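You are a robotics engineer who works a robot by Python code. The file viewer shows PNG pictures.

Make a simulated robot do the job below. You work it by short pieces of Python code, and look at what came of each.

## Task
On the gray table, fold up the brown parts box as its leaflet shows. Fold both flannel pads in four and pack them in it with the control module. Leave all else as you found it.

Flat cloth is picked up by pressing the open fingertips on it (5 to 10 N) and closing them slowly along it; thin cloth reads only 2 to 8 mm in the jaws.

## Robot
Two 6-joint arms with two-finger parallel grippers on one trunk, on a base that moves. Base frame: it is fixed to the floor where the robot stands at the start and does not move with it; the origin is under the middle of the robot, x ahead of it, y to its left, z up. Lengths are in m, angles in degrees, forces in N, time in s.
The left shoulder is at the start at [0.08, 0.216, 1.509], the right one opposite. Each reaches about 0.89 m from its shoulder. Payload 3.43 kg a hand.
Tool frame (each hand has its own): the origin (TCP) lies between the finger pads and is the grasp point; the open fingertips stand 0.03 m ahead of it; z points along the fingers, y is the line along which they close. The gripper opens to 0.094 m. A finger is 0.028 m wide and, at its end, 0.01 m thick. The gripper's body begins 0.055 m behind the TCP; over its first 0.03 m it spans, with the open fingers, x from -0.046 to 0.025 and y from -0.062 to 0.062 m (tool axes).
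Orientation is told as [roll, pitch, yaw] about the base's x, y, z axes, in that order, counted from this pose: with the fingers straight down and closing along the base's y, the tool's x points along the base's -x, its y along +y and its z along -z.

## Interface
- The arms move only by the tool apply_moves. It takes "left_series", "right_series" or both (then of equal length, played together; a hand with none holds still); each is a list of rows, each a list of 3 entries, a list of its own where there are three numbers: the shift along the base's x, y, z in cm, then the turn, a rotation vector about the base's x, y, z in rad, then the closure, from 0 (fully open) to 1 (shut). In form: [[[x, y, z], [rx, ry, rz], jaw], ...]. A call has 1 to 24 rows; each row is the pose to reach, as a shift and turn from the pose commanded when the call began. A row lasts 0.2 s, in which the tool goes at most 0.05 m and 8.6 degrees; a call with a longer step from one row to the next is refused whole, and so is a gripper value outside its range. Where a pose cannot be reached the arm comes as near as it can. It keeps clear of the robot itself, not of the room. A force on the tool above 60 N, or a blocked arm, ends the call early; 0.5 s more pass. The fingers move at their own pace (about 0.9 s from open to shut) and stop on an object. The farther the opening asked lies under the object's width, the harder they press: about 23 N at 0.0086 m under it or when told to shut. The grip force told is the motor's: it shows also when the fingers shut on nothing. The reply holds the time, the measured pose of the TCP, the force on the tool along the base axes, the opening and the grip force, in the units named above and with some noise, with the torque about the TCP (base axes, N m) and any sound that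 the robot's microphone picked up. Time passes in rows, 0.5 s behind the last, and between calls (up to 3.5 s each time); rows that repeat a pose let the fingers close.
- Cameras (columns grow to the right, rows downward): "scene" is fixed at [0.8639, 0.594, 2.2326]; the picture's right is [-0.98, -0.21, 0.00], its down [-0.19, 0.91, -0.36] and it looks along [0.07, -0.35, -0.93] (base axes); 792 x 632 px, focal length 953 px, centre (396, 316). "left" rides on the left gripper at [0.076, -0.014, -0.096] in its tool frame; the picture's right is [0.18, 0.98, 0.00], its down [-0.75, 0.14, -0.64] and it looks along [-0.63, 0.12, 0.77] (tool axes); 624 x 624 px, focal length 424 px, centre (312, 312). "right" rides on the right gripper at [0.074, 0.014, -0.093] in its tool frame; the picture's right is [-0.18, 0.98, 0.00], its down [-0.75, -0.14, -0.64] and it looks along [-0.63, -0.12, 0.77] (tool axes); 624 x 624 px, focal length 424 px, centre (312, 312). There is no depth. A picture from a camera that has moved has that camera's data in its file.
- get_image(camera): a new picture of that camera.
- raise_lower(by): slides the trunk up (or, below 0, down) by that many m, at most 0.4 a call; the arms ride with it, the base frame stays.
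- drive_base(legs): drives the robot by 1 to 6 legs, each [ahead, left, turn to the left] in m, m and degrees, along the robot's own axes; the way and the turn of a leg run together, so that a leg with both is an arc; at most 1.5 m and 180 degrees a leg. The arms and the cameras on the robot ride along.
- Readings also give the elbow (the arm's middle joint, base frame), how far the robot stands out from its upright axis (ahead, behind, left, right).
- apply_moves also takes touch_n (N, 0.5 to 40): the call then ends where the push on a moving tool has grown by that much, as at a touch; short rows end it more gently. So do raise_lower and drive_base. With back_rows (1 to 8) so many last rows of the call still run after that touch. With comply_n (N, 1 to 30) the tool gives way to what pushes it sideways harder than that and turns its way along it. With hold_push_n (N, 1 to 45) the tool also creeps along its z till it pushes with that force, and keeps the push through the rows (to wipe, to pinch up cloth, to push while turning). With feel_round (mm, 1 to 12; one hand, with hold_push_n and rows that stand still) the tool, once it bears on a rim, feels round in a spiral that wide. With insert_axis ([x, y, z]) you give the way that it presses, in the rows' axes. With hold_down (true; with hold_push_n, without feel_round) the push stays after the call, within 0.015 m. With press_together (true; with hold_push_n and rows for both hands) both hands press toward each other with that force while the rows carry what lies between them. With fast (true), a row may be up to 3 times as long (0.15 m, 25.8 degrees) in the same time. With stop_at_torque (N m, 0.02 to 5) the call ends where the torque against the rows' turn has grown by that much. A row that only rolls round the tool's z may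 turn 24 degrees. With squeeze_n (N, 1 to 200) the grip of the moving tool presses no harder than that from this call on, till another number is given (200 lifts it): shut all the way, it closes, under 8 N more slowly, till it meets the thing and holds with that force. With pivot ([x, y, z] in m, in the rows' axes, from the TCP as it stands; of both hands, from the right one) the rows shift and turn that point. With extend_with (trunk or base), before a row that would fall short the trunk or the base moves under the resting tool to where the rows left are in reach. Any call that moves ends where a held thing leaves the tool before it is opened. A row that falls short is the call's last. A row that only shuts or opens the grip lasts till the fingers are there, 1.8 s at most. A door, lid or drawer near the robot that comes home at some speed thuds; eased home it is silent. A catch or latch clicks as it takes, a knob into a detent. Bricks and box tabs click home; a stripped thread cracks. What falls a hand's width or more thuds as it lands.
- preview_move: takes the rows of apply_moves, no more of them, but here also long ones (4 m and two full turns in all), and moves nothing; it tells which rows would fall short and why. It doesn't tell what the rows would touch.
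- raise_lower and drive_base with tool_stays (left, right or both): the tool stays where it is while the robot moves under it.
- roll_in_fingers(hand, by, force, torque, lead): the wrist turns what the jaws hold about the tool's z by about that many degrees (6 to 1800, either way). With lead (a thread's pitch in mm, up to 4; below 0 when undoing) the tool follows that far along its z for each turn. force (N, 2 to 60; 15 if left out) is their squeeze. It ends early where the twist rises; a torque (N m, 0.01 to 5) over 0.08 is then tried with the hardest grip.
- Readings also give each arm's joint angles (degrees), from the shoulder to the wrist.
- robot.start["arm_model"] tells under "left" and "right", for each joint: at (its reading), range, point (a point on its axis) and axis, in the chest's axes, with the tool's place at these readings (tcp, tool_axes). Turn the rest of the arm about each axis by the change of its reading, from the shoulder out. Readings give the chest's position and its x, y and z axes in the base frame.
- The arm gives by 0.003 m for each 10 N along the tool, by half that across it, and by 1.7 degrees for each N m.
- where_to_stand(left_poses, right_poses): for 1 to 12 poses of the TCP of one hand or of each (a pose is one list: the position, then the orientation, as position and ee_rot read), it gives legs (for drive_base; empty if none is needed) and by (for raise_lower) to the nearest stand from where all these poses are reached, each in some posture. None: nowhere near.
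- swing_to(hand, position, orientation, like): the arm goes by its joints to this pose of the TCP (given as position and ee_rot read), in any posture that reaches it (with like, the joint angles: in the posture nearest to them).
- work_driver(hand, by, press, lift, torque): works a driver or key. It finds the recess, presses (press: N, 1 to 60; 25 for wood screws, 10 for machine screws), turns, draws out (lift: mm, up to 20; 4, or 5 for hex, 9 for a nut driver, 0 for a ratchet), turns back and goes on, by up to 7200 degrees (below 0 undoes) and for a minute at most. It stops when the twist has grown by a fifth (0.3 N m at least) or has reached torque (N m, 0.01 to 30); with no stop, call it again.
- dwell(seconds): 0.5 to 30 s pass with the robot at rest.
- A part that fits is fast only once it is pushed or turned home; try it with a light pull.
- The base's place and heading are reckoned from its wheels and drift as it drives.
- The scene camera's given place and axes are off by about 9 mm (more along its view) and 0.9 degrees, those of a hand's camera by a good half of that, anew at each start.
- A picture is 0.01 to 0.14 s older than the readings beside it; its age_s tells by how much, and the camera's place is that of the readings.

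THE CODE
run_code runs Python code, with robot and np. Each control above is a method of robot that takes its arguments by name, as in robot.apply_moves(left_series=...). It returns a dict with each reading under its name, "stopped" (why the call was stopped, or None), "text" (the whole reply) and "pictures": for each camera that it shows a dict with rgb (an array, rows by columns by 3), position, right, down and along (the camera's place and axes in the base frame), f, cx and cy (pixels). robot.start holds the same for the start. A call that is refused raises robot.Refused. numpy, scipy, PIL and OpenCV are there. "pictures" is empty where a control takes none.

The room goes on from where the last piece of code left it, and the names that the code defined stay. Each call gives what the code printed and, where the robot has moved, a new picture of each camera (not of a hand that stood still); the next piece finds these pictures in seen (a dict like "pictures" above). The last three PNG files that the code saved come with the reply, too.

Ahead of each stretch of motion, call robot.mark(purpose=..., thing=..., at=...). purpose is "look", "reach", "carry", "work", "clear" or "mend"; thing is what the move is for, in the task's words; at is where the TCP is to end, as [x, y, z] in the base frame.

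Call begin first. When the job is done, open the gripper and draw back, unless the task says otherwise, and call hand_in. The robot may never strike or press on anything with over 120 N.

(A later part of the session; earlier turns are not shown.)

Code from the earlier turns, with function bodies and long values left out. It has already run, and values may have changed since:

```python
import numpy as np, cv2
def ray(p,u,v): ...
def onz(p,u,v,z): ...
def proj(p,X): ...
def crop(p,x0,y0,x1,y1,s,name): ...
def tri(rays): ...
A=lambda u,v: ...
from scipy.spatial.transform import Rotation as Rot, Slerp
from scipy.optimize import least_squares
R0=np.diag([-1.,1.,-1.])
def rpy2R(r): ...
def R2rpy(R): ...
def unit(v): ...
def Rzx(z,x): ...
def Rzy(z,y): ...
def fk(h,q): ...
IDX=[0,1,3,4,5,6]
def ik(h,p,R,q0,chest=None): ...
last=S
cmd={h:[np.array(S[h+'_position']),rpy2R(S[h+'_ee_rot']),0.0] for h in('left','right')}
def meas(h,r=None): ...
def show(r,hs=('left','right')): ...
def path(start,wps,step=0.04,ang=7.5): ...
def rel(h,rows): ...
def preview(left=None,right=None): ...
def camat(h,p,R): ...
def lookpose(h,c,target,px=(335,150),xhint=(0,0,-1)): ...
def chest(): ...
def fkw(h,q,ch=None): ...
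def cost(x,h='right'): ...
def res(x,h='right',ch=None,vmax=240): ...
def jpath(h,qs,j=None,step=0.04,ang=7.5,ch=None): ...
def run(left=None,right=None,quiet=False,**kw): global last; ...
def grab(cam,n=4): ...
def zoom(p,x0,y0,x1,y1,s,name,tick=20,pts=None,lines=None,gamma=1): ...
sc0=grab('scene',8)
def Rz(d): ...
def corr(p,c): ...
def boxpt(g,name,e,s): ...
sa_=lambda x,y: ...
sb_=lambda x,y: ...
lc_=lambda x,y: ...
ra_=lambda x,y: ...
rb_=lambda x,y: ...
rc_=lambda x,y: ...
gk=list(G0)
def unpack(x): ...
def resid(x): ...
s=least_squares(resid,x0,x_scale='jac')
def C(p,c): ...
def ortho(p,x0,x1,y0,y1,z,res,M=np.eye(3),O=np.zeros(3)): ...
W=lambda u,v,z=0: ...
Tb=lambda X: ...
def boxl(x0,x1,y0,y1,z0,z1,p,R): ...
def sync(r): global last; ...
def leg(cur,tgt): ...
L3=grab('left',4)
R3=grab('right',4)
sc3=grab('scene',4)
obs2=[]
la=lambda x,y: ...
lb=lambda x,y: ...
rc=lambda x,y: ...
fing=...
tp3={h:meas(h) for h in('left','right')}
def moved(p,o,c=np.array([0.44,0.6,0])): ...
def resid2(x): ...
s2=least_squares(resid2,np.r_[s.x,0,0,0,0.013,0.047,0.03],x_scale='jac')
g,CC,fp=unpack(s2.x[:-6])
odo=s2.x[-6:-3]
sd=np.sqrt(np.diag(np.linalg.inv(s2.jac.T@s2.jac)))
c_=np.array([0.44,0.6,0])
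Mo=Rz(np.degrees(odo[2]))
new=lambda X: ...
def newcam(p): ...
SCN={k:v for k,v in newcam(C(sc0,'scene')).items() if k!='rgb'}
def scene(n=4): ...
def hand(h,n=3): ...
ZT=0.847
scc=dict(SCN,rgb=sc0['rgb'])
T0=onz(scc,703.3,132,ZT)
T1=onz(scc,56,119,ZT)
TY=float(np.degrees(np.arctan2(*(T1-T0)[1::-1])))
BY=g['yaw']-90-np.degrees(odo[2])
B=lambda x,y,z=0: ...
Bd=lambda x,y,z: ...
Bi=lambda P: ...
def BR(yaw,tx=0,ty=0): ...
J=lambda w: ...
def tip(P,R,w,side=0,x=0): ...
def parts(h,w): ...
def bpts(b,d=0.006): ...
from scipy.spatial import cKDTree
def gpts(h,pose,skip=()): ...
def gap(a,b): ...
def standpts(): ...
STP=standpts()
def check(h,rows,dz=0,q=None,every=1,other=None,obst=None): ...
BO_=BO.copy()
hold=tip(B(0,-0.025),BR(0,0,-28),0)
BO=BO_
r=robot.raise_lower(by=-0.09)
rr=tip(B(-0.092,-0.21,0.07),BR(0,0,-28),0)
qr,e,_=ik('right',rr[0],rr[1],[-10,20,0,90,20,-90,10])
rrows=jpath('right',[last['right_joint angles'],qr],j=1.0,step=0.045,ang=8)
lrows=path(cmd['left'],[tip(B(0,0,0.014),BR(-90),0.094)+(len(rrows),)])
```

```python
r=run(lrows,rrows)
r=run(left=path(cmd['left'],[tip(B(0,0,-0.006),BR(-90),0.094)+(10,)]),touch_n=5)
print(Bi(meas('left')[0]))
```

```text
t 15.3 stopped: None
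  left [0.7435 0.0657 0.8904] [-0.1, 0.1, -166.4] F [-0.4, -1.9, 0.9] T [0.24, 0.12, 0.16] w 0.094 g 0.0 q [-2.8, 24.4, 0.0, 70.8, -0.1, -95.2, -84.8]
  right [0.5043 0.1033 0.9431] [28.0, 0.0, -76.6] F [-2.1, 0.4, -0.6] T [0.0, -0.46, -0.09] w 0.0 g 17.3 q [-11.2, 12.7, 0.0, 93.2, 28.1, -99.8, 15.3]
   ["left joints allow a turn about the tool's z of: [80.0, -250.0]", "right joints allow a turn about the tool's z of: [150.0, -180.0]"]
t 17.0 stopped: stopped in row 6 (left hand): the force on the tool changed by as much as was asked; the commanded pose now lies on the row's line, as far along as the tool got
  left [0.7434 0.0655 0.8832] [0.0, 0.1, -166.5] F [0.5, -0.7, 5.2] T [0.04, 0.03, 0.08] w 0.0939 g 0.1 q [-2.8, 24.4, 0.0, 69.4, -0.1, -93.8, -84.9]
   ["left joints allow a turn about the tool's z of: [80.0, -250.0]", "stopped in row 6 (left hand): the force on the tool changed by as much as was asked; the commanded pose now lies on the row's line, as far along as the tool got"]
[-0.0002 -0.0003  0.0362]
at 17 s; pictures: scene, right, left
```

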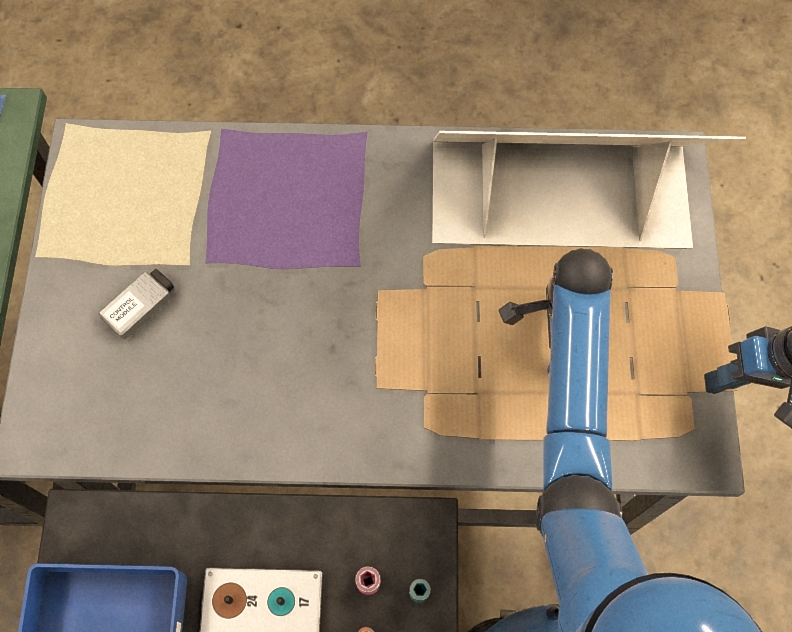

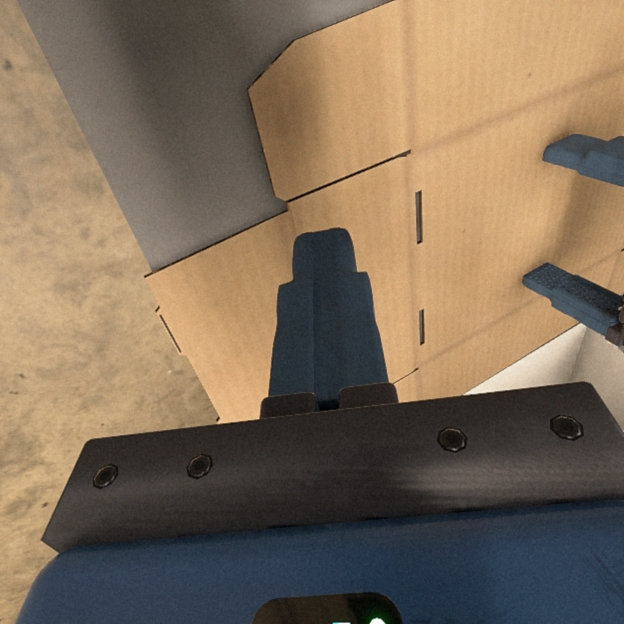

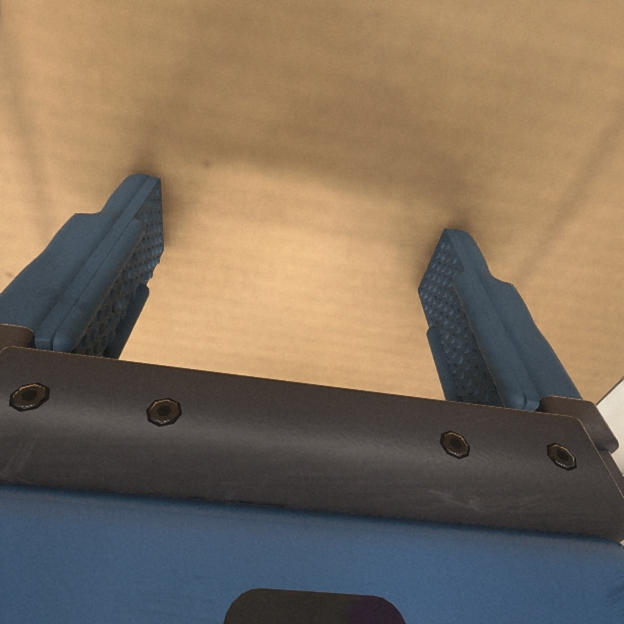

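```python
p,R,j=cmd['left'];tgt=p+Bd(-0.092,-0.06,0)
robot.mark(purpose='carry',thing='brown parts box',at=tgt.tolist())
r=run(left=path(cmd['left'],[(p+Bd(-0.004,-0.002,0),R,0,1),(tgt-Bd(-0.006,-0.004,0),R,0,6),(tgt,R,0,1)]),hold_push_n=7)
print(Bi(meas('left')[0]))
```

```text
t 19.0 stopped: None
  left [0.6632 0.1412 0.8831] [0.0, 0.1, -166.5] F [2.4, -1.0, 6.0] T [0.09, -0.1, 0.11] w 0.0936 g 0.0 q [-12.1, 10.6, 0.0, 89.4, -0.1, -100.0, -75.5]
   ["left joints allow a turn about the tool's z of: [90.0, -240.0]"]
[-0.0924 -0.0608  0.0361]
at 19 s; pictures: scene, left
```

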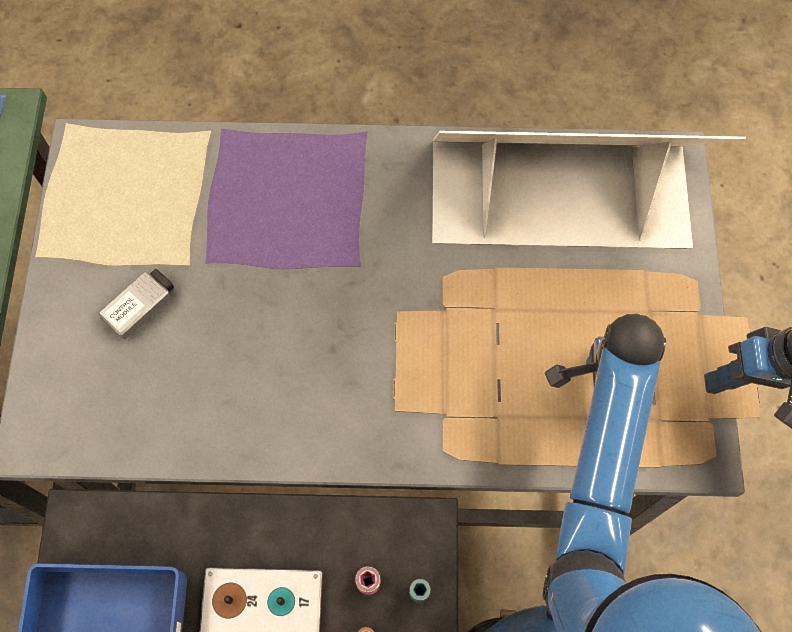

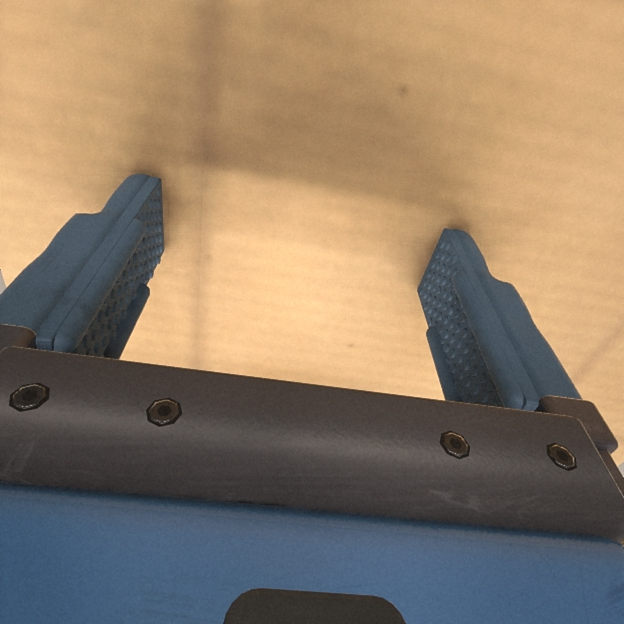

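```python
def resid3(x):
    g,cc,fp=unpack(x[:-6]);return np.r_[resid2(x),(g['z']-0.8532)/0.0005]
s3=least_squares(resid3,s2.x,x_scale='jac');g,CC,fp=unpack(s3.x[:-6]);odo=s3.x[-6:-3]
print('rms',np.sqrt(np.mean(s3.fun**2)),s3.x[-6:]);print({k:round(float(g[k]),4) for k in gk});print(CC,fp)
Mo=Rz(np.degrees(odo[2]));SCN={k:v for k,v in newcam(C(sc0,'scene')).items() if k!='rgb'}
ZT=0.8512;scc=dict(SCN,rgb=sc0['rgb'])
T0=onz(scc,703.3,132,ZT);T1=onz(scc,56,119,ZT);TY=float(np.degrees(np.arctan2(*(T1-T0)[1::-1])));MT=Rz(TY);OT=T0.copy();STP=standpts()
print(TY,Tb(onz(scc,0,476,ZT)),Tb(onz(scc,700,491,ZT)))
BO=new([g['x'],g['y'],ZT]);BY=g['yaw']-90-np.degrees(odo[2]);print(BO,BY,Tb(BO))
GD={k:float(v) for k,v in g.items()}
ANG=['wL','wR','eLF','eLN','eRF','eRN','oF','oN','iF','iN']
for k in ANG: GD[k]=0.
# box model in the robot-facing frame: walls N(ear) F(ar); ends L(eft) R(ight)
st=dict(wN=0,wF=0,eNL=0,eNR=0,eFL=0,eFR=0,oL=0,oR=0,sL=0,sR=0,iL=0,iR=0)
def panels(st=None,O=None,Yw=None):
    st=st or globals()['st'];O=BO if O is None else O;Yw=BY if Yw is None else Yw;d=GD;P={}
    La,Wb,H,Lw=d['La'],d['Wb'],d['H'],d['Lw']
    P['floor']=[(-Wb,-La,0),(Wb,-La,0),(Wb,La,0),(-Wb,La,0)]
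    for w,sx in(('N',-1),('F',1)):
        t=np.radians(st['w'+w])
        f=lambda y,h,n:(sx*(Wb+h*np.cos(t)-n*np.sin(t)),y,h*np.sin(t)+n*np.cos(t))
        P['w'+w]=[f(-Lw,0,0),f(-Lw,H,0),f(Lw,H,0),f(Lw,0,0)]
        for e,sy in(('L',1),('R',-1)):
            a=np.radians(st['e'+w+e])
            P['e'+w+e]=[f(sy*(Lw+l*np.cos(a)),h,l*np.sin(a)) for l,h in((0,.0015),(0,H-.002),(d['e1'],d['eh1']),(d['E'],d['eh2']),(d['E'],d['eb']),(d['ec'],.0015))]
    for e,sy in(('L',1),('R',-1)):
        y,z,a=La,0,0
        for k,l,w0,w1 in(('o',d['Ho'],d['Wo'],d['Wo']),('s',d['St'],d['Wi'],d['Wi']),('i',d['Hi']-d['St'],d['Wi'],d['Wt'])):
            a+=np.radians(st[k+e]);y2,z2=y+l*np.cos(a),z+l*np.sin(a)
            P[k+e]=[(-w0,sy*y,z),(-w1,sy*y2,z2),(w1,sy*y2,z2),(w0,sy*y,z)];y,z=y2,z2
    for sx in(-1,1):
        for sy in(-1,1): P[f'slot{sx}{sy}']=[(sx*d['sb']+a,sy*d['sa']+b,0) for a,b in((-.017,-.0023),(.017,-.0023),(.017,.0023),(-.017,.0023))]
    return {k:(np.array(v)+[0,0,0.002])@Rz(Yw).T+O for k,v in P.items()}
def wire(st=None,O=None,Yw=None): return [np.vstack([v,v[:1]]) for v in panels(st,O,Yw).values()]
def fitpose(ob,keys=(),free=True,w=None):
    "ob: (picture, panel, corner index or None for its middle, (u,v))"
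    def mk(x): 
        s_=dict(st);s_.update(zip(keys,x[3:]));return s_,BO+[x[0],x[1],0],BY+x[2]
    def f(x):
        P=panels(*mk(x));r=[]
        for p,k,i,uv in ob: r+=list(proj(p,P[k].mean(0) if i is None else P[k][i])-uv)
        return np.r_[r,(x[:3]*[1000,1000,3])*(0.001 if free else 100)]
    s_=least_squares(f,np.r_[0,0,0,[st[k] for k in keys]],x_scale=[.001,.001,.3]+[1]*len(keys))
    print('res',s_.fun[:-3].round(1),'move',Rz(BY).T@np.r_[s_.x[:2],0],s_.x[2].round(2),dict(zip(keys,s_.x[3:].round(1))))
    return mk(s_.x)
sc=scene();Rp=hand('right')
zoom(sc,380,250,780,480,3.5,'a.png',tick=50);zoom(Rp,100,0,624,420,2.6,'b.png',tick=50)
```

```text
rms 0.9219607523720059 [-0.0045 -0.0133 -0.028   0.0133  0.0472  0.029 ]
{'x': 0.7237, 'y': 0.0446, 'z': 0.8527, 'yaw': 11.7955, 'La': 0.1222, 'Wb': 0.0881, 'H': 0.0705, 'Lw': 0.1201, 'E': 0.0815, 'e1': 0.057, 'eh1': 0.065, 'eh2': 0.0532, 'eb': 0.0054, 'ec': 0.0772, 'Ho': 0.0742, 'Wo': 0.0878, 'Wi': 0.0837, 'Wt': 0.0805, 'Hi': 0.0769, 'sa': 0.1163, 'sb': 0.0458, 'wL': 0.1897, 'wR': 0.058, 'eLF': 0.2271, 'eLN': 0.2114, 'eRF': -0.2015, 'eRN': -0.098, 'oF': -0.0336, 'oN': -0.0144, 'iF': 0.1188, 'iN': 0.0272, 'St': 0.008}
{'scene': array([ 0.0059,  0.0044, -0.0019,  0.0112,  0.0006, -0.0032]), 'left': array([ 0.0031,  0.0033, -0.001 , -0.0028, -0.0043, -0.0002]), 'right': array([-0.0058, -0.0031, -0.0147, -0.0036,  0.0016,  0.0046])} {'tc1': array([ 0.5297, -0.3805,  0.8491]), 'st2': array([ 0.5294, -0.1578,  0.852 ]), 'top1': array([ 0.9475, -0.1191,  1.1143]), 'pc': array([ 1.0881, -0.2599,  0.8514]), 'blk': array([0.8227, 0.3141, 0.8384])}
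12.488684779477632 [1.0855 0.6123 0.    ] [0.0641 0.6112 0.    ]
[0.7433 0.0661 0.8512] -76.59869297179709 [ 0.2671  0.3813 -0.    ]
at 19 s; pictures: a.png, b.png
```

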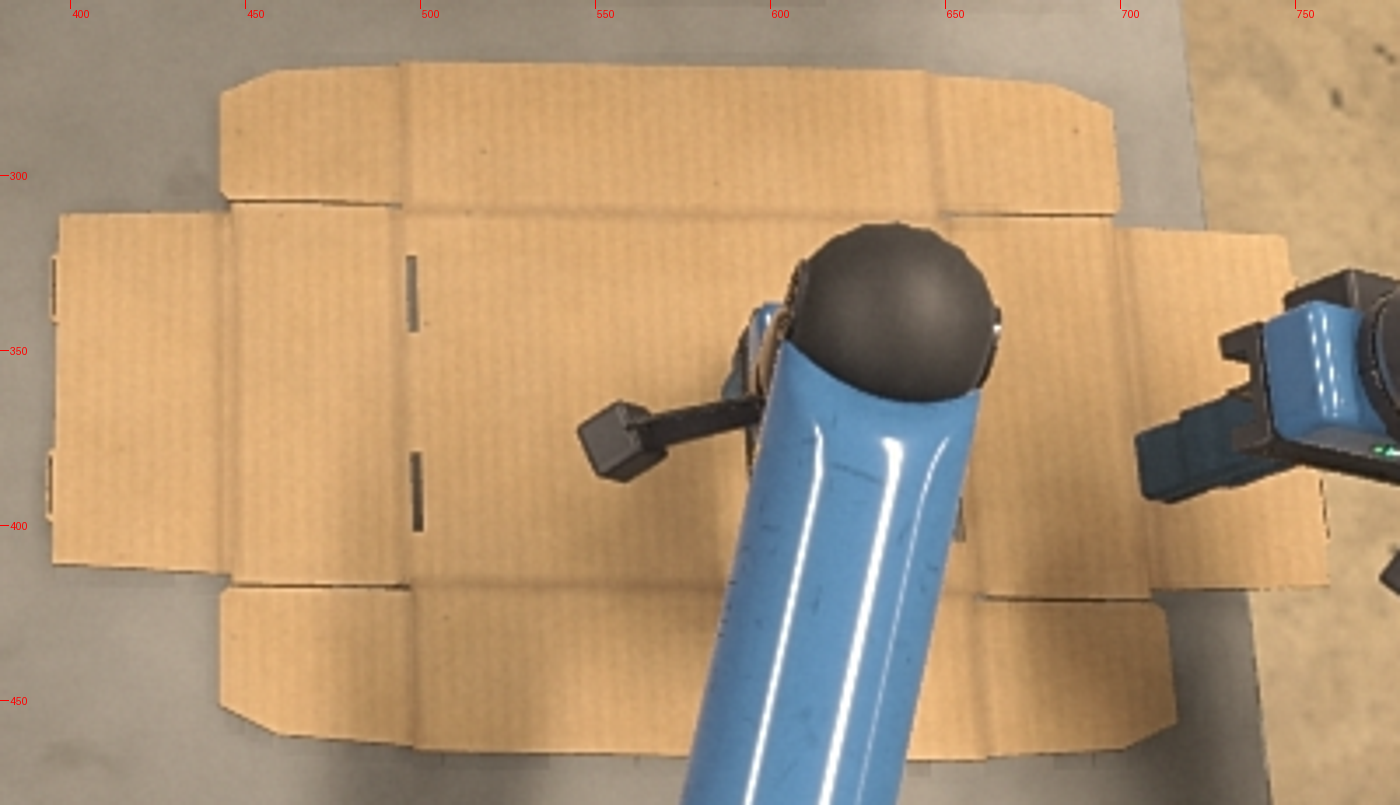

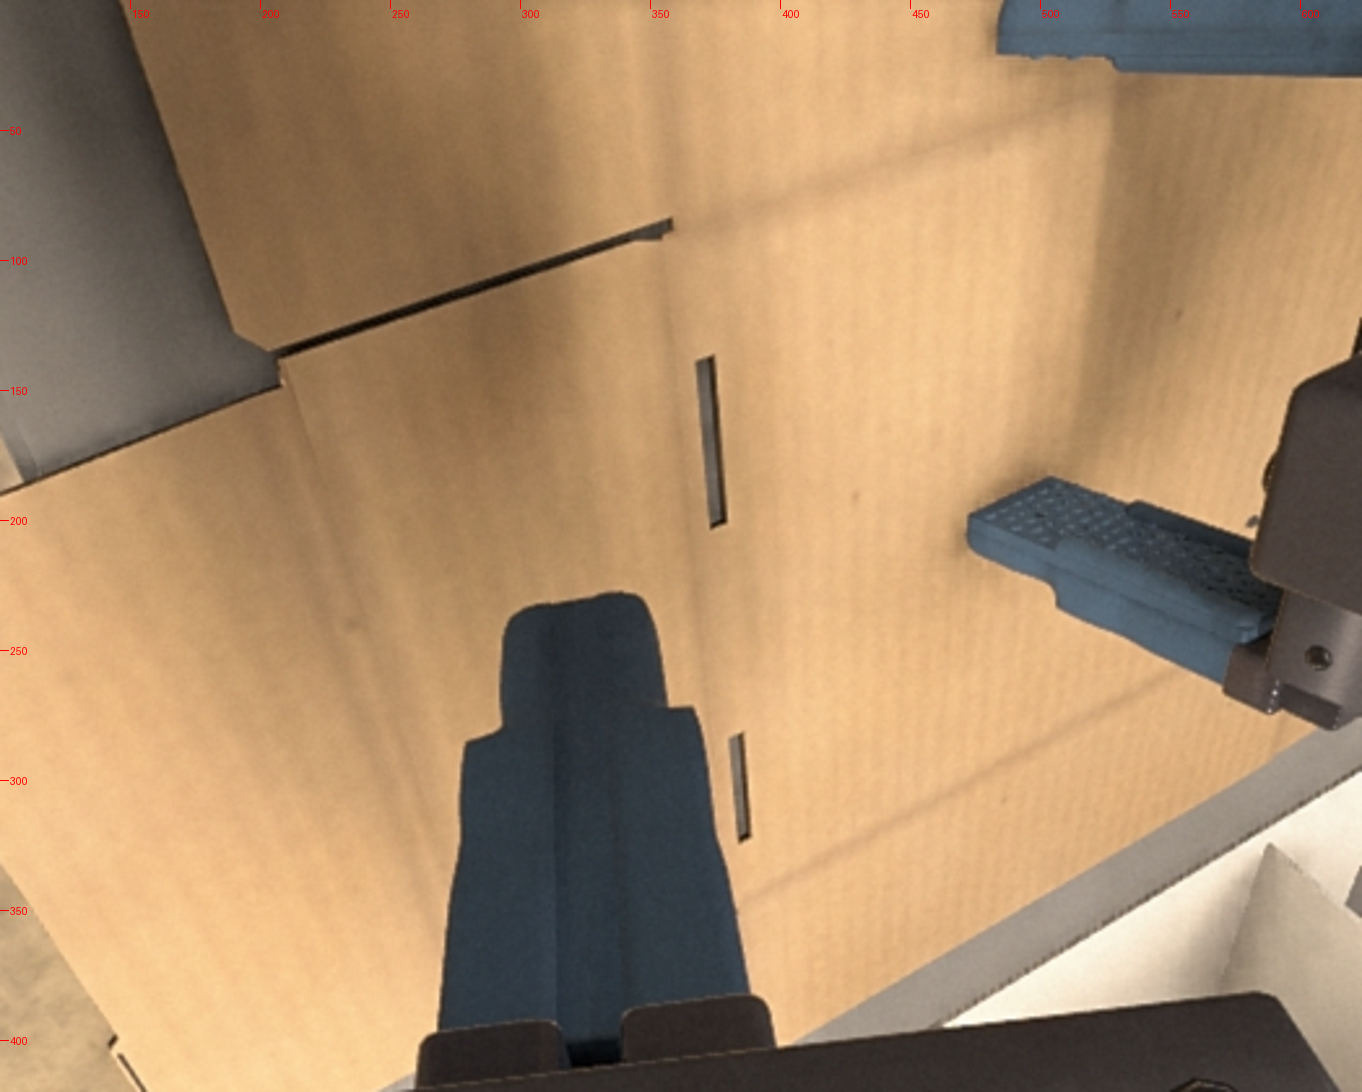

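```python
Z_=lambda x0,y0,s:(lambda x,y:(x0+x/s,y0+y/s))
a=Z_(380,250,3.5);b=Z_(100,0,2.6)
ob=[(sc,'slot11',None,a(412,293)),(sc,'slot-11',None,a(417,491)),(sc,'wF',2,a(400,63)),(sc,'wF',1,a(925,71)),(sc,'wN',2,a(415,748)),(sc,'wN',1,a(987,759)),(sc,'iL',2,a(60,214)),(sc,'iL',1,a(53,563)),(sc,'iR',2,a(1286,237)),(sc,'iR',1,a(1329,585)),
    (Rp,'slot-1-1',None,b(711,446)),(Rp,'slot1-1',None,b(740,789)),(Rp,'wN',0,b(672,229)),(Rp,'eNR',4,b(234,333))]
st,BO,BY=fitpose(ob);print(Tb(BO),Bi(meas('left')[0]))
tp,tR=meas('left');print([proj(Rp,tp+tR@[x,y,0.03])-b(*uv) for x,y,uv in((-.013,.047,(970,516)),(.013,.047,(1052,477)),(-.013,-.047,(997,52)))])
p,R,j=cmd['left'];tgt=p+Bd(-0.048,-0.022,-0.004)
robot.mark(purpose='carry',thing='brown parts box',at=tgt.tolist())
r=run(left=path(cmd['left'],[(p+Bd(0,0,-0.004),R,0,2),(tgt,R,0,8)]))
print(Bi(meas('left')[0]))
```

```text
res [ 0.7  0.2  0.6  0.4  0.2 -0.4  1.3 -0.1  0.3  0.5  0.7  0.3  0.2  0.3  0.4  0.1  0.5 -0.2  1.   0.3  0.9  0.5  1.   1.5  1.7 -1.4 -0.4  0.6] move [-0.0387 -0.0296  0.    ] -0.66 {}
[ 0.2368  0.4196 -0.    ] [-0.0525 -0.0315  0.0319]
[array([ 1.3053, -3.1992]), array([ 0.5822, -2.6216]), array([ 1.9144, -1.0999])]
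t 21.4 stopped: None
  left [0.6313 0.1816 0.8831] [0.1, 0.1, -166.5] F [3.9, -6.2, 13.4] T [0.54, -0.33, 0.01] w 0.0932 g 0.0 q [-16.9, 4.5, 0.0, 97.1, -0.1, -101.6, -70.7]
   ["left joints allow a turn about the tool's z of: [100.0, -240.0]"]
[-0.099  -0.0537  0.0319]
at 21 s; pictures: scene, left
```

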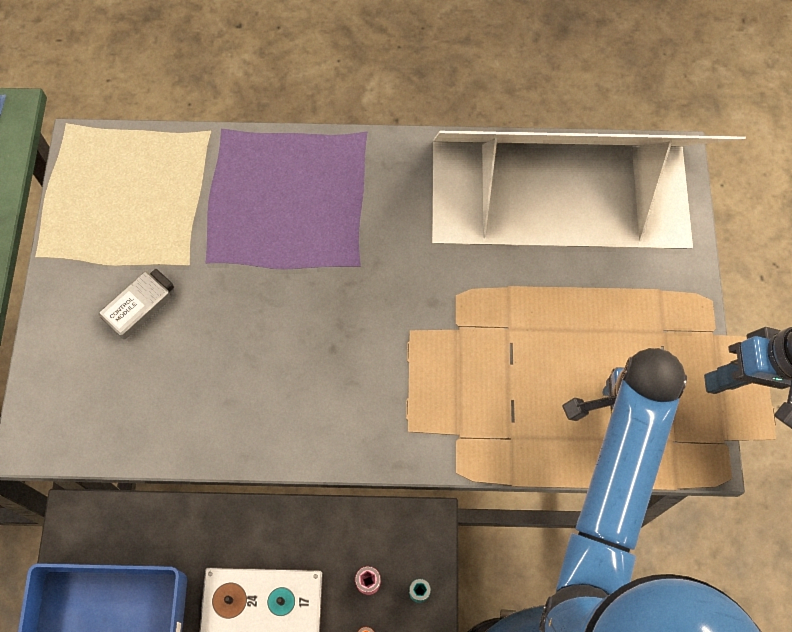

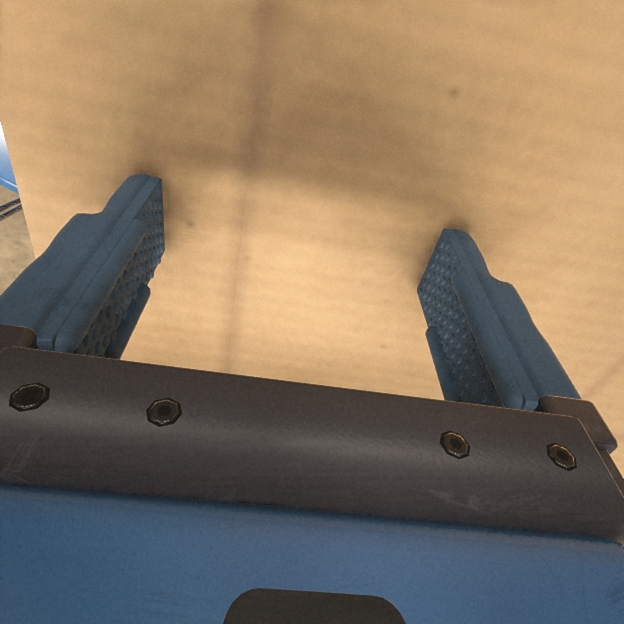

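```python
cmd['left'][0]=cmd['left'][0].copy()
sc=scene();Rp=hand('right')
def edgefit(pics,keys=(),free=True,use=None,rad=6,iters=4,verbose=True):
    "fit the outline of the model to brown/not-brown edges (flat parts)"
    pass
zoom(sc,390,270,792,510,3.5,'a.png',tick=50);zoom(Rp,100,0,624,420,2.6,'b.png',tick=50)
```

```text
at 21 s; pictures: a.png, b.png
```

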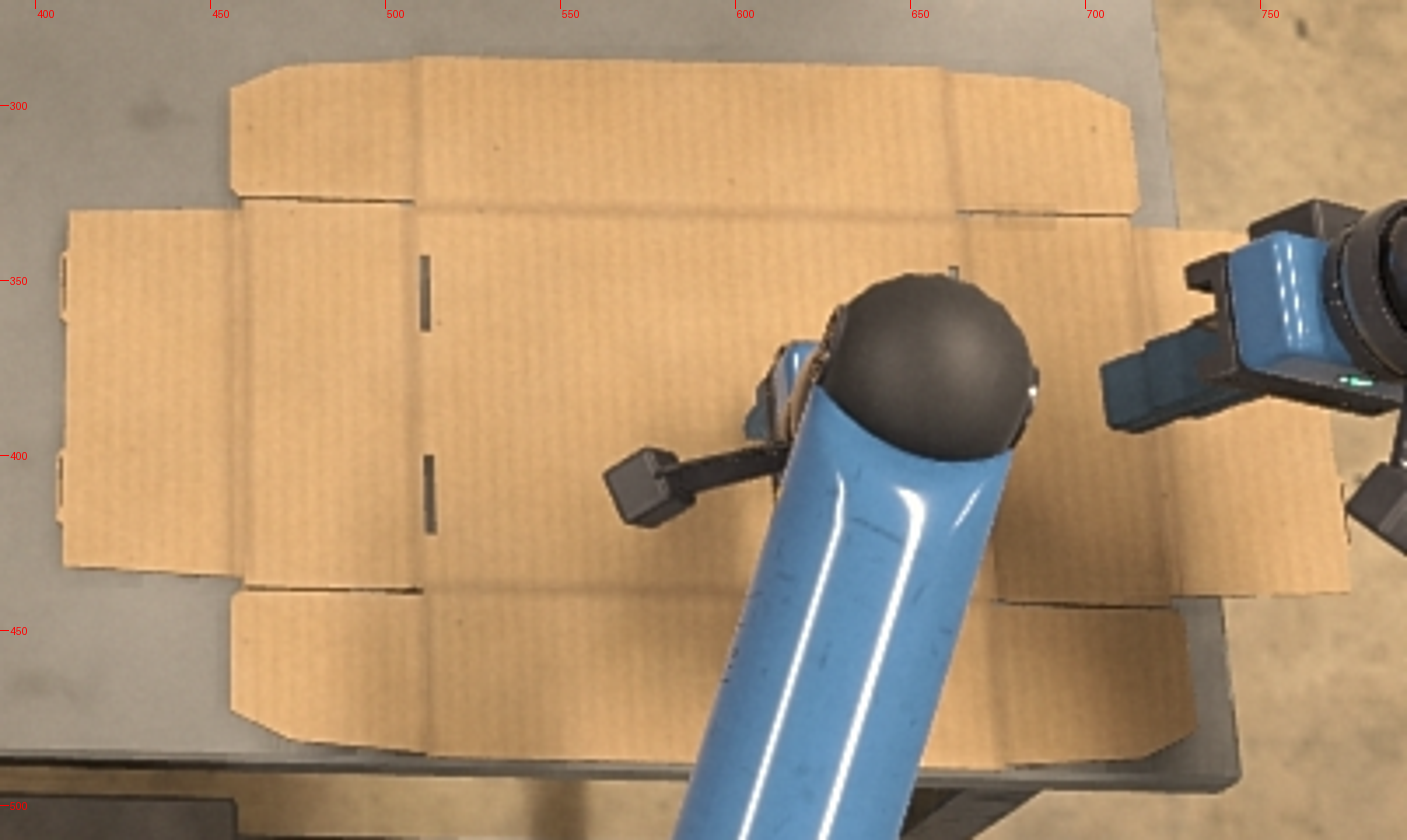

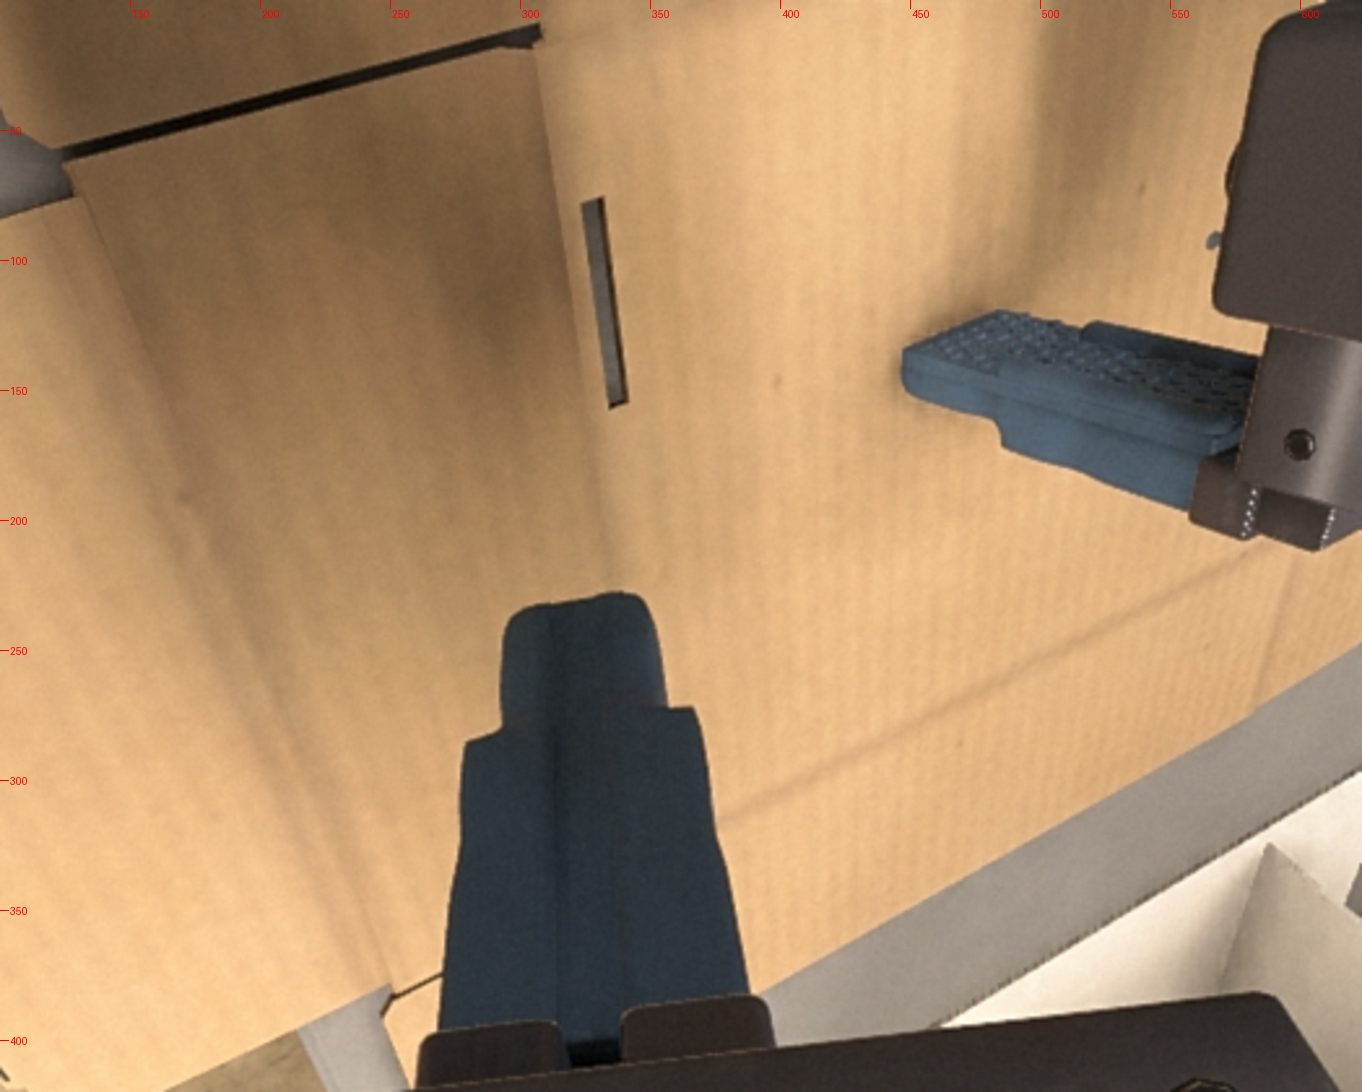

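```python
a=Z_(390,270,3.5);b=Z_(100,0,2.6)
ob=[(sc,'slot11',None,a(425,293)),(sc,'slot-11',None,a(430,494)),(sc,'wF',2,a(415,57)),(sc,'wF',1,a(942,67)),(sc,'wN',2,a(427,754)),(sc,'iL',2,a(69,211)),(sc,'iL',1,a(63,566)),(sc,'iR',1,a(1350,591)),
    (Rp,'slot-1-1',None,b(605,306)),(Rp,'wN',0,b(542,37)),(Rp,'sR',0,b(75,196)),(Rp,'sR',3,b(388,984))]
st,BO,BY=fitpose(ob);print(Tb(BO),BY)
old_parts=parts
def parts(h,w):
    P=old_parts(h,w);s=-1 if h=='left' else 1
    P['cam']=(.064,.100,s*.016-.017,s*.016+.017,-.125,-.085);P['stalk']=(.025,.075,s*.008-.01,s*.008+.01,-.135,-.105);return P
XE=GD['Wb']+GD['H'];YF=0.015;wf=0.075;RF=BR(-90,3)
p,R,j=cmd['left']
lrows=path(cmd['left'],[(p+[0,0,0.012],R,0,1),(p+Bd(0.03,0.01,0.026),R,0.03,1),tip(B(XE-0.02,YF,0.022),RF,wf,1),tip(B(XE+0.008,YF,0.008),RF,wf,1)+(2,),tip(B(XE+0.008,YF,-0.0012),RF,wf,1)+(3,)])
RH=BR(0,0,-28);hold_up=tip(B(-0.012,-0.052,0.022),RH,0)
n=len(lrows);rrows=[tuple(cmd['right'])]*4+path(cmd['right'],[hold_up+(n-4,)])
check('left',lrows,every=3,other=rrows);check('right',rrows,every=4);preview(lrows,rrows)
```

```text
res [ 0.7 -0.1  0.7  0.1 -0.5 -0.1  1.3  0.2  0.8  0.6  0.6  0.1  0.5 -0.2  1.3  0.6  0.2  1.5  1.7 -1.9 -0.4  0.3  1.1  1.3] move [-0.0324 -0.0202  0.    ] -0.22 {}
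[ 0.2165  0.4518 -0.    ] -77.47888873819296
0 [-0.068  -0.0335  0.0399] q[ -17.    4.   99.   -0. -103.  -71.] e0.000 stand0.251 other(0.079, 'blk', 'body')
3 [ 0.0323 -0.0043  0.0539] q[ -10.   20.   80.    0. -102.  -78.] e0.000 stand0.173 other(0.104, 'blk', 'body')
6 [0.1167 0.015  0.0469] q[ -6.  37.  51.   0. -91. -83.] e0.000 stand0.107 other(0.114, 'body', 'body')
9 [0.1307 0.015  0.0338] q[ -6.  42.  40.   0. -85. -83.] e0.000 stand0.093 other(0.088, 'body', 'body')
10 [0.1307 0.015  0.0307] q[ -6.  42.  39.   0. -84. -83.] e0.000 stand0.093 other(0.079, 'body', 'body')
0 [-0.0173 -0.1746  0.0923] q[ -11.   13.   93.   28. -100.   15.] e0.000 stand0.255
4 [-0.0166 -0.1591  0.086 ] q[-13.  13.  91.  28. -98.  16.] e0.000 stand0.253
8 [-0.0135 -0.0971  0.061 ] q[-21.  16.  83.  26. -89.  21.] e0.000 stand0.234
10 [-0.012  -0.0661  0.0485] q[-24.  18.  78.  26. -85.  23.] e0.000 stand0.225
every row is in reach
at 21 s; pictures: scene
```

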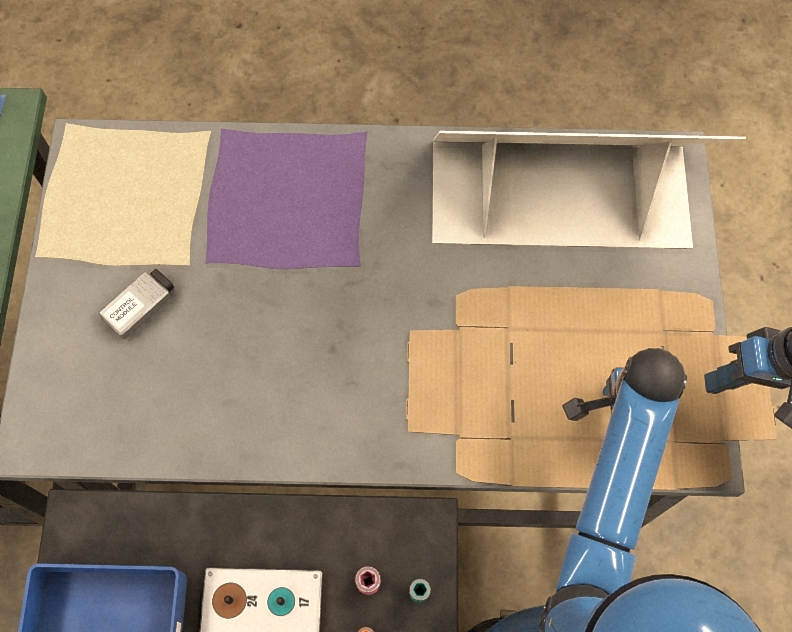

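```python
robot.mark(purpose='reach',thing='brown parts box, far long wall',at=lrows[-1][0].tolist())
lrows=lrows[:8];rrows=[tuple(cmd['right'])]*3+path(cmd['right'],[hold_up+(5,)])
r=run(lrows,rrows)
def err(h):
    p,R=meas(h);print(h,'meas-cmd mm',(Rz(BY).T@(p-cmd[h][0])*1000).round(1),'rot',np.degrees(Rz(BY).T@Rot.from_matrix(R@cmd[h][1].T).as_rotvec()).round(2),'F',(Rz(BY).T@last[h+'_force']).round(1),'T',(Rz(BY).T@last[h+'_ft_torque']).round(2),'w',last[h+'_width'])
err('left');err('right')
Lp=hand('left');Rp=hand('right')
zoom(Lp,0,0,624,420,2.2,'a.png',tick=50,lines=wire());zoom(Rp,0,0,624,420,2.2,'b.png',tick=50,lines=wire())
```

```text
t 23.6 stopped: None
  left [ 0.7217 -0.0009  0.8889] [-3.1, -0.1, -167.4] F [0.6, 1.5, 1.8] T [-0.35, 0.18, -0.07] w 0.0747 g 0.1 q [-5.7, 41.3, 0.0, 41.4, 0.5, -85.8, -82.8]
  right [0.6118 0.1214 0.899 ] [27.8, 0.1, -77.1] F [-1.9, 0.0, -1.2] T [0.11, -0.49, -0.16] w 0.0 g 17.6 q [-24.5, 18.0, 0.0, 77.7, 25.7, -84.8, 22.8]
   ["left joints allow a turn about the tool's z of: [90.0, -250.0]", "right joints allow a turn about the tool's z of: [150.0, -190.0]"]
left meas-cmd mm [ 0.5 -0.  -2.2] rot [-0.1   0.1   0.08] F [-1.3  0.9  1.8] T [-0.25 -0.3  -0.07] w 0.0747
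right meas-cmd mm [ 0.1  0.3 -0.7] rot [-0.2   0.1   0.38] F [-0.4 -1.9 -1.2] T [ 0.5   0.   -0.16] w 0.0
at 24 s; pictures: scene, right, left, a.png, b.png
```

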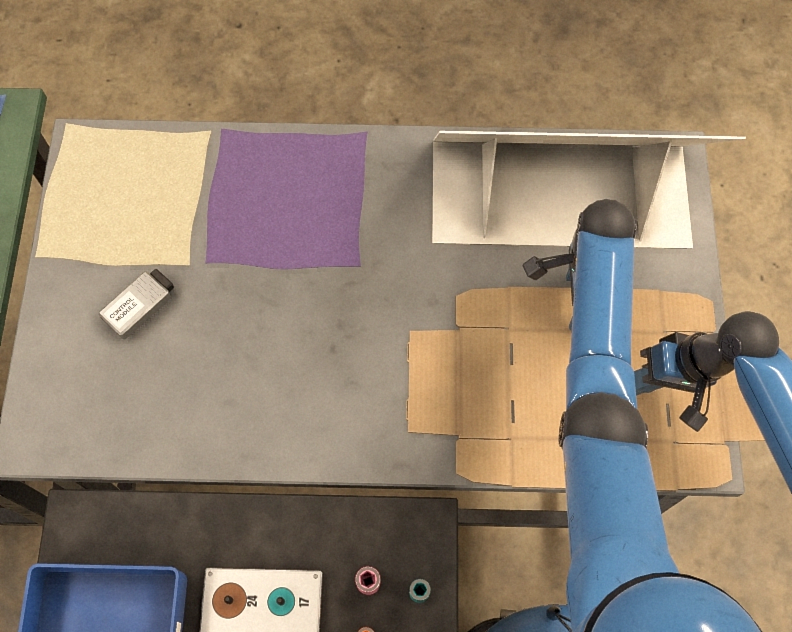

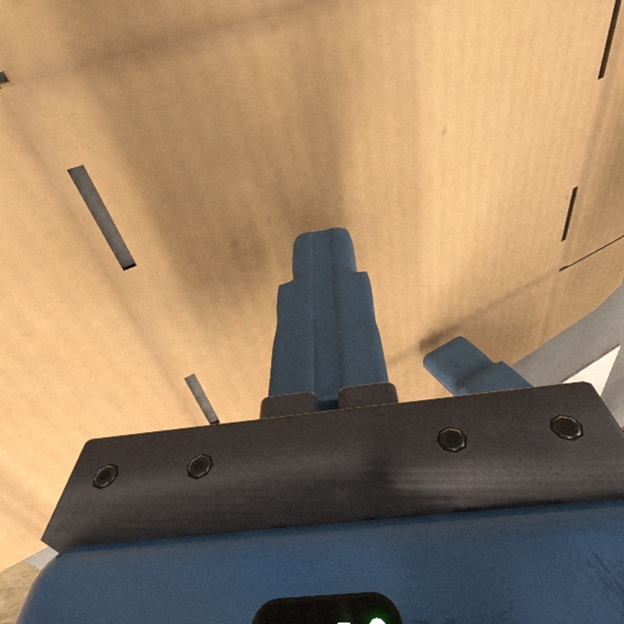

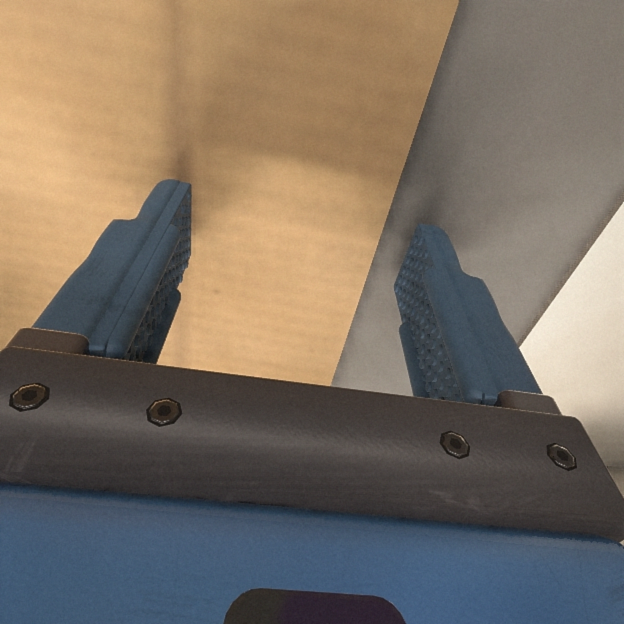

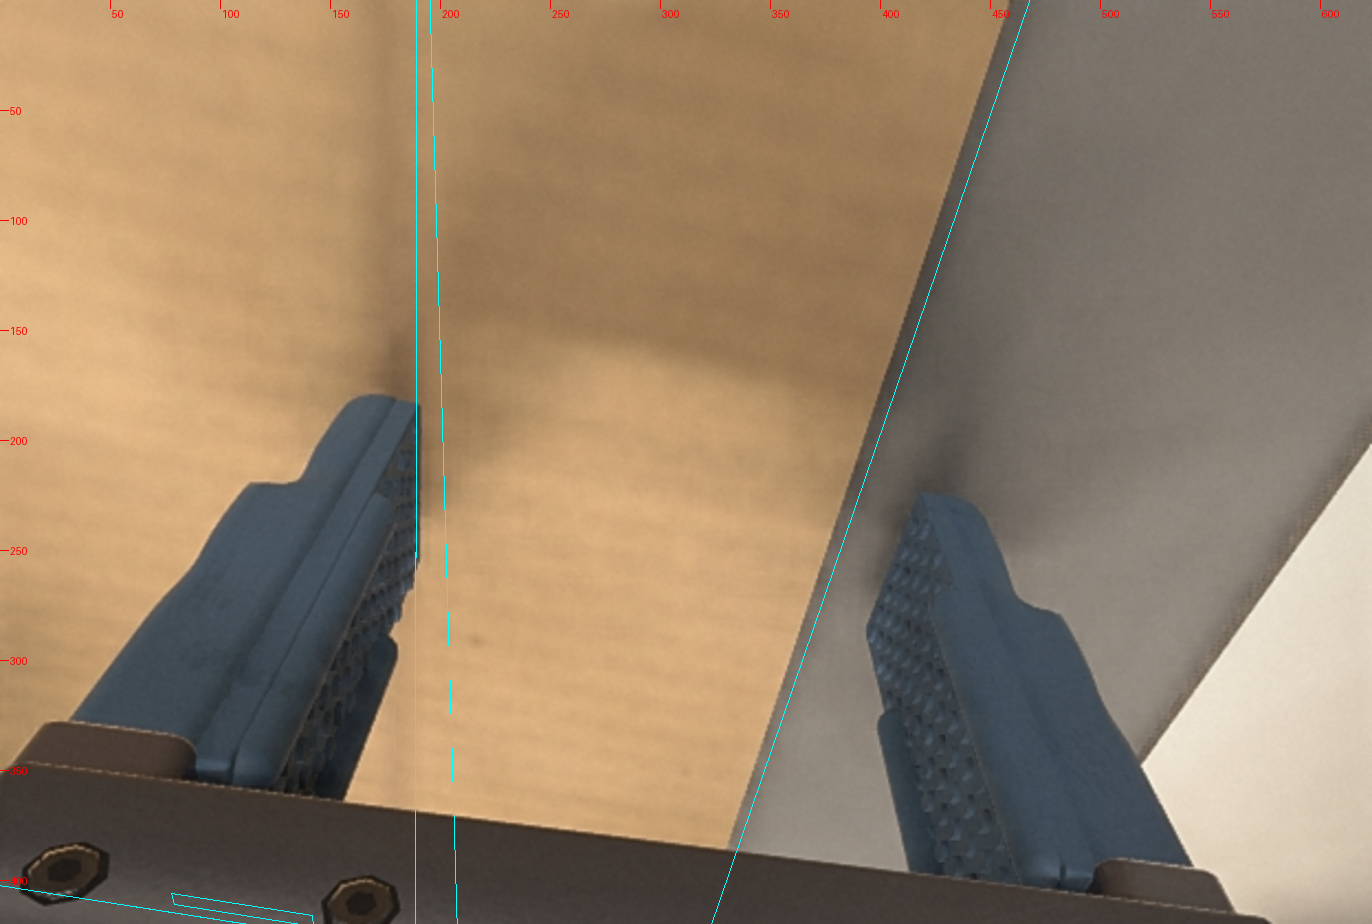

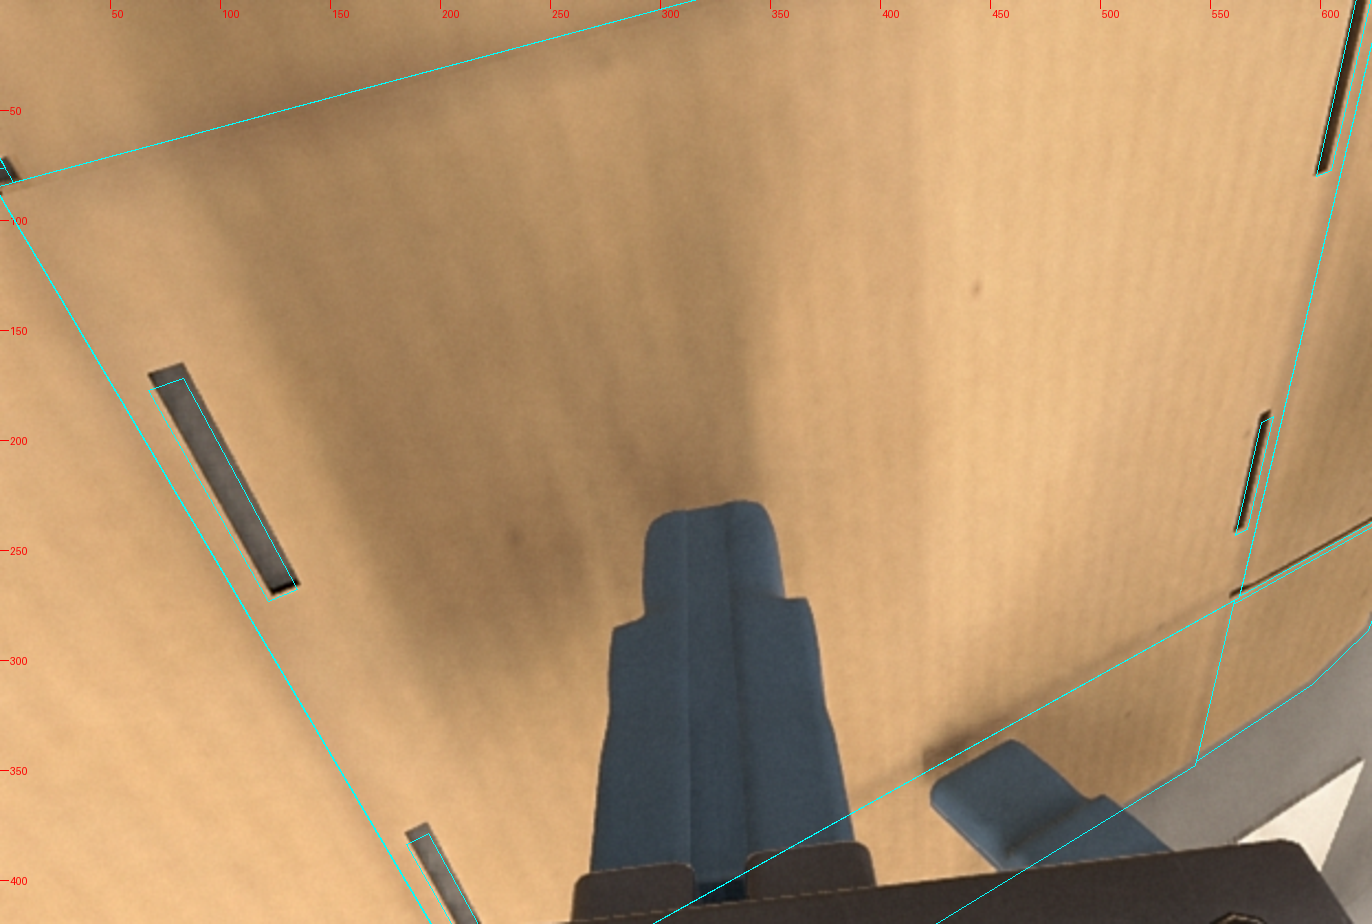

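```python
BO=B(-0.0015,0.0005)
def resync(h,rot=False):
    p,R=meas(h);cmd[h][0]=p
    if rot: cmd[h][1]=R
resync('left');resync('right')
def padpt(h,side,x=0):
    p,R=meas(h);return Bi(p+R@[x,side*last[h+'_width']/2,0.03])
print(padpt('left',1))
r=run(left=path(cmd['left'],[tip(B(XE+0.005,YF,-0.001),RF,wf,1)+(3,)]),quiet=True);err('left');print(padpt('left',1),padpt('left',-1))
```

```text
[0.1684 0.0145 0.0057]
left meas-cmd mm [-0.6 -0.   0.6] rot [-0.1   0.1   0.08] F [ 0.9 -0.6  2.4] T [ 0.27  0.08 -0.01] w 0.0745
[ 0.1627  0.015  -0.0005] [0.0883 0.0149 0.0036]
at 25 s; pictures: scene, left
```

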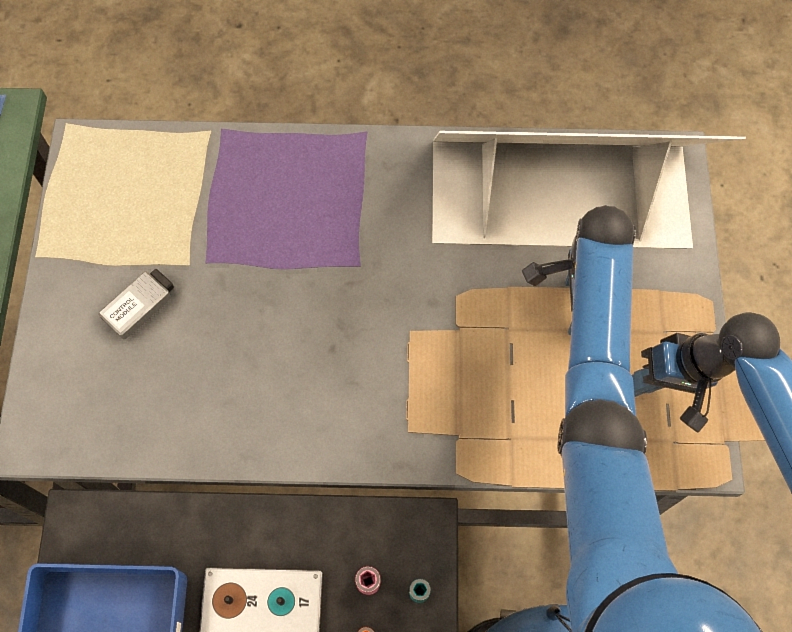

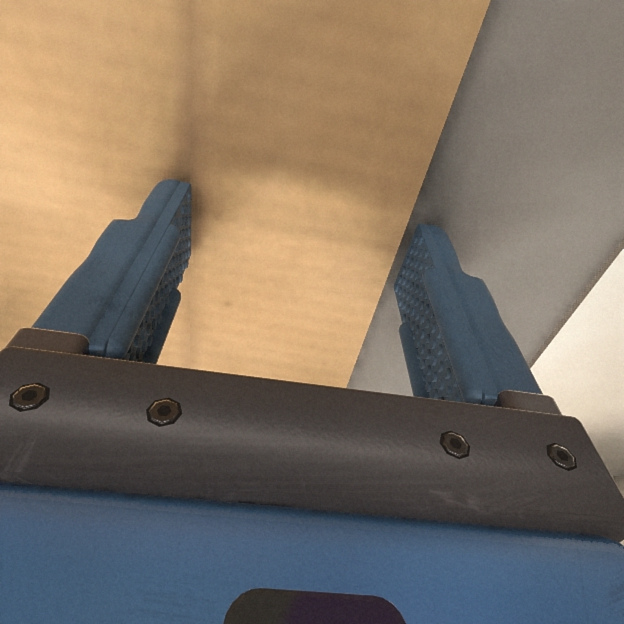

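```python
robot.mark(purpose='work',thing='brown parts box, far long wall',at=tip(B(XE-0.013,YF,-0.0018),RF,wf,1)[0].tolist())
r=run(left=path(cmd['left'],[tip(B(XE+0.002,YF,-0.0018),RF,wf,1)+(1,),tip(B(XE-0.013,YF,-0.0018),RF,wf,1)+(4,)]),quiet=True);err('left');print(padpt('left',1),padpt('left',-1))
Lp=hand('left');Rp=hand('right')
zoom(Lp,340,170,500,330,7,'a.png',tick=50);zoom(Rp,0,0,624,420,2.2,'b.png',tick=50,lines=wire(O=B(-0.013,0)))
```

```text
left meas-cmd mm [0.8 0.1 1. ] rot [ 0.   -0.5   0.08] F [3.  1.5 3.9] T [-0.04 -0.36  0.09] w 0.0753
[ 0.1469  0.0151 -0.0005] [0.0717 0.015  0.0028]
at 26 s; pictures: scene, left, a.png, b.png
```

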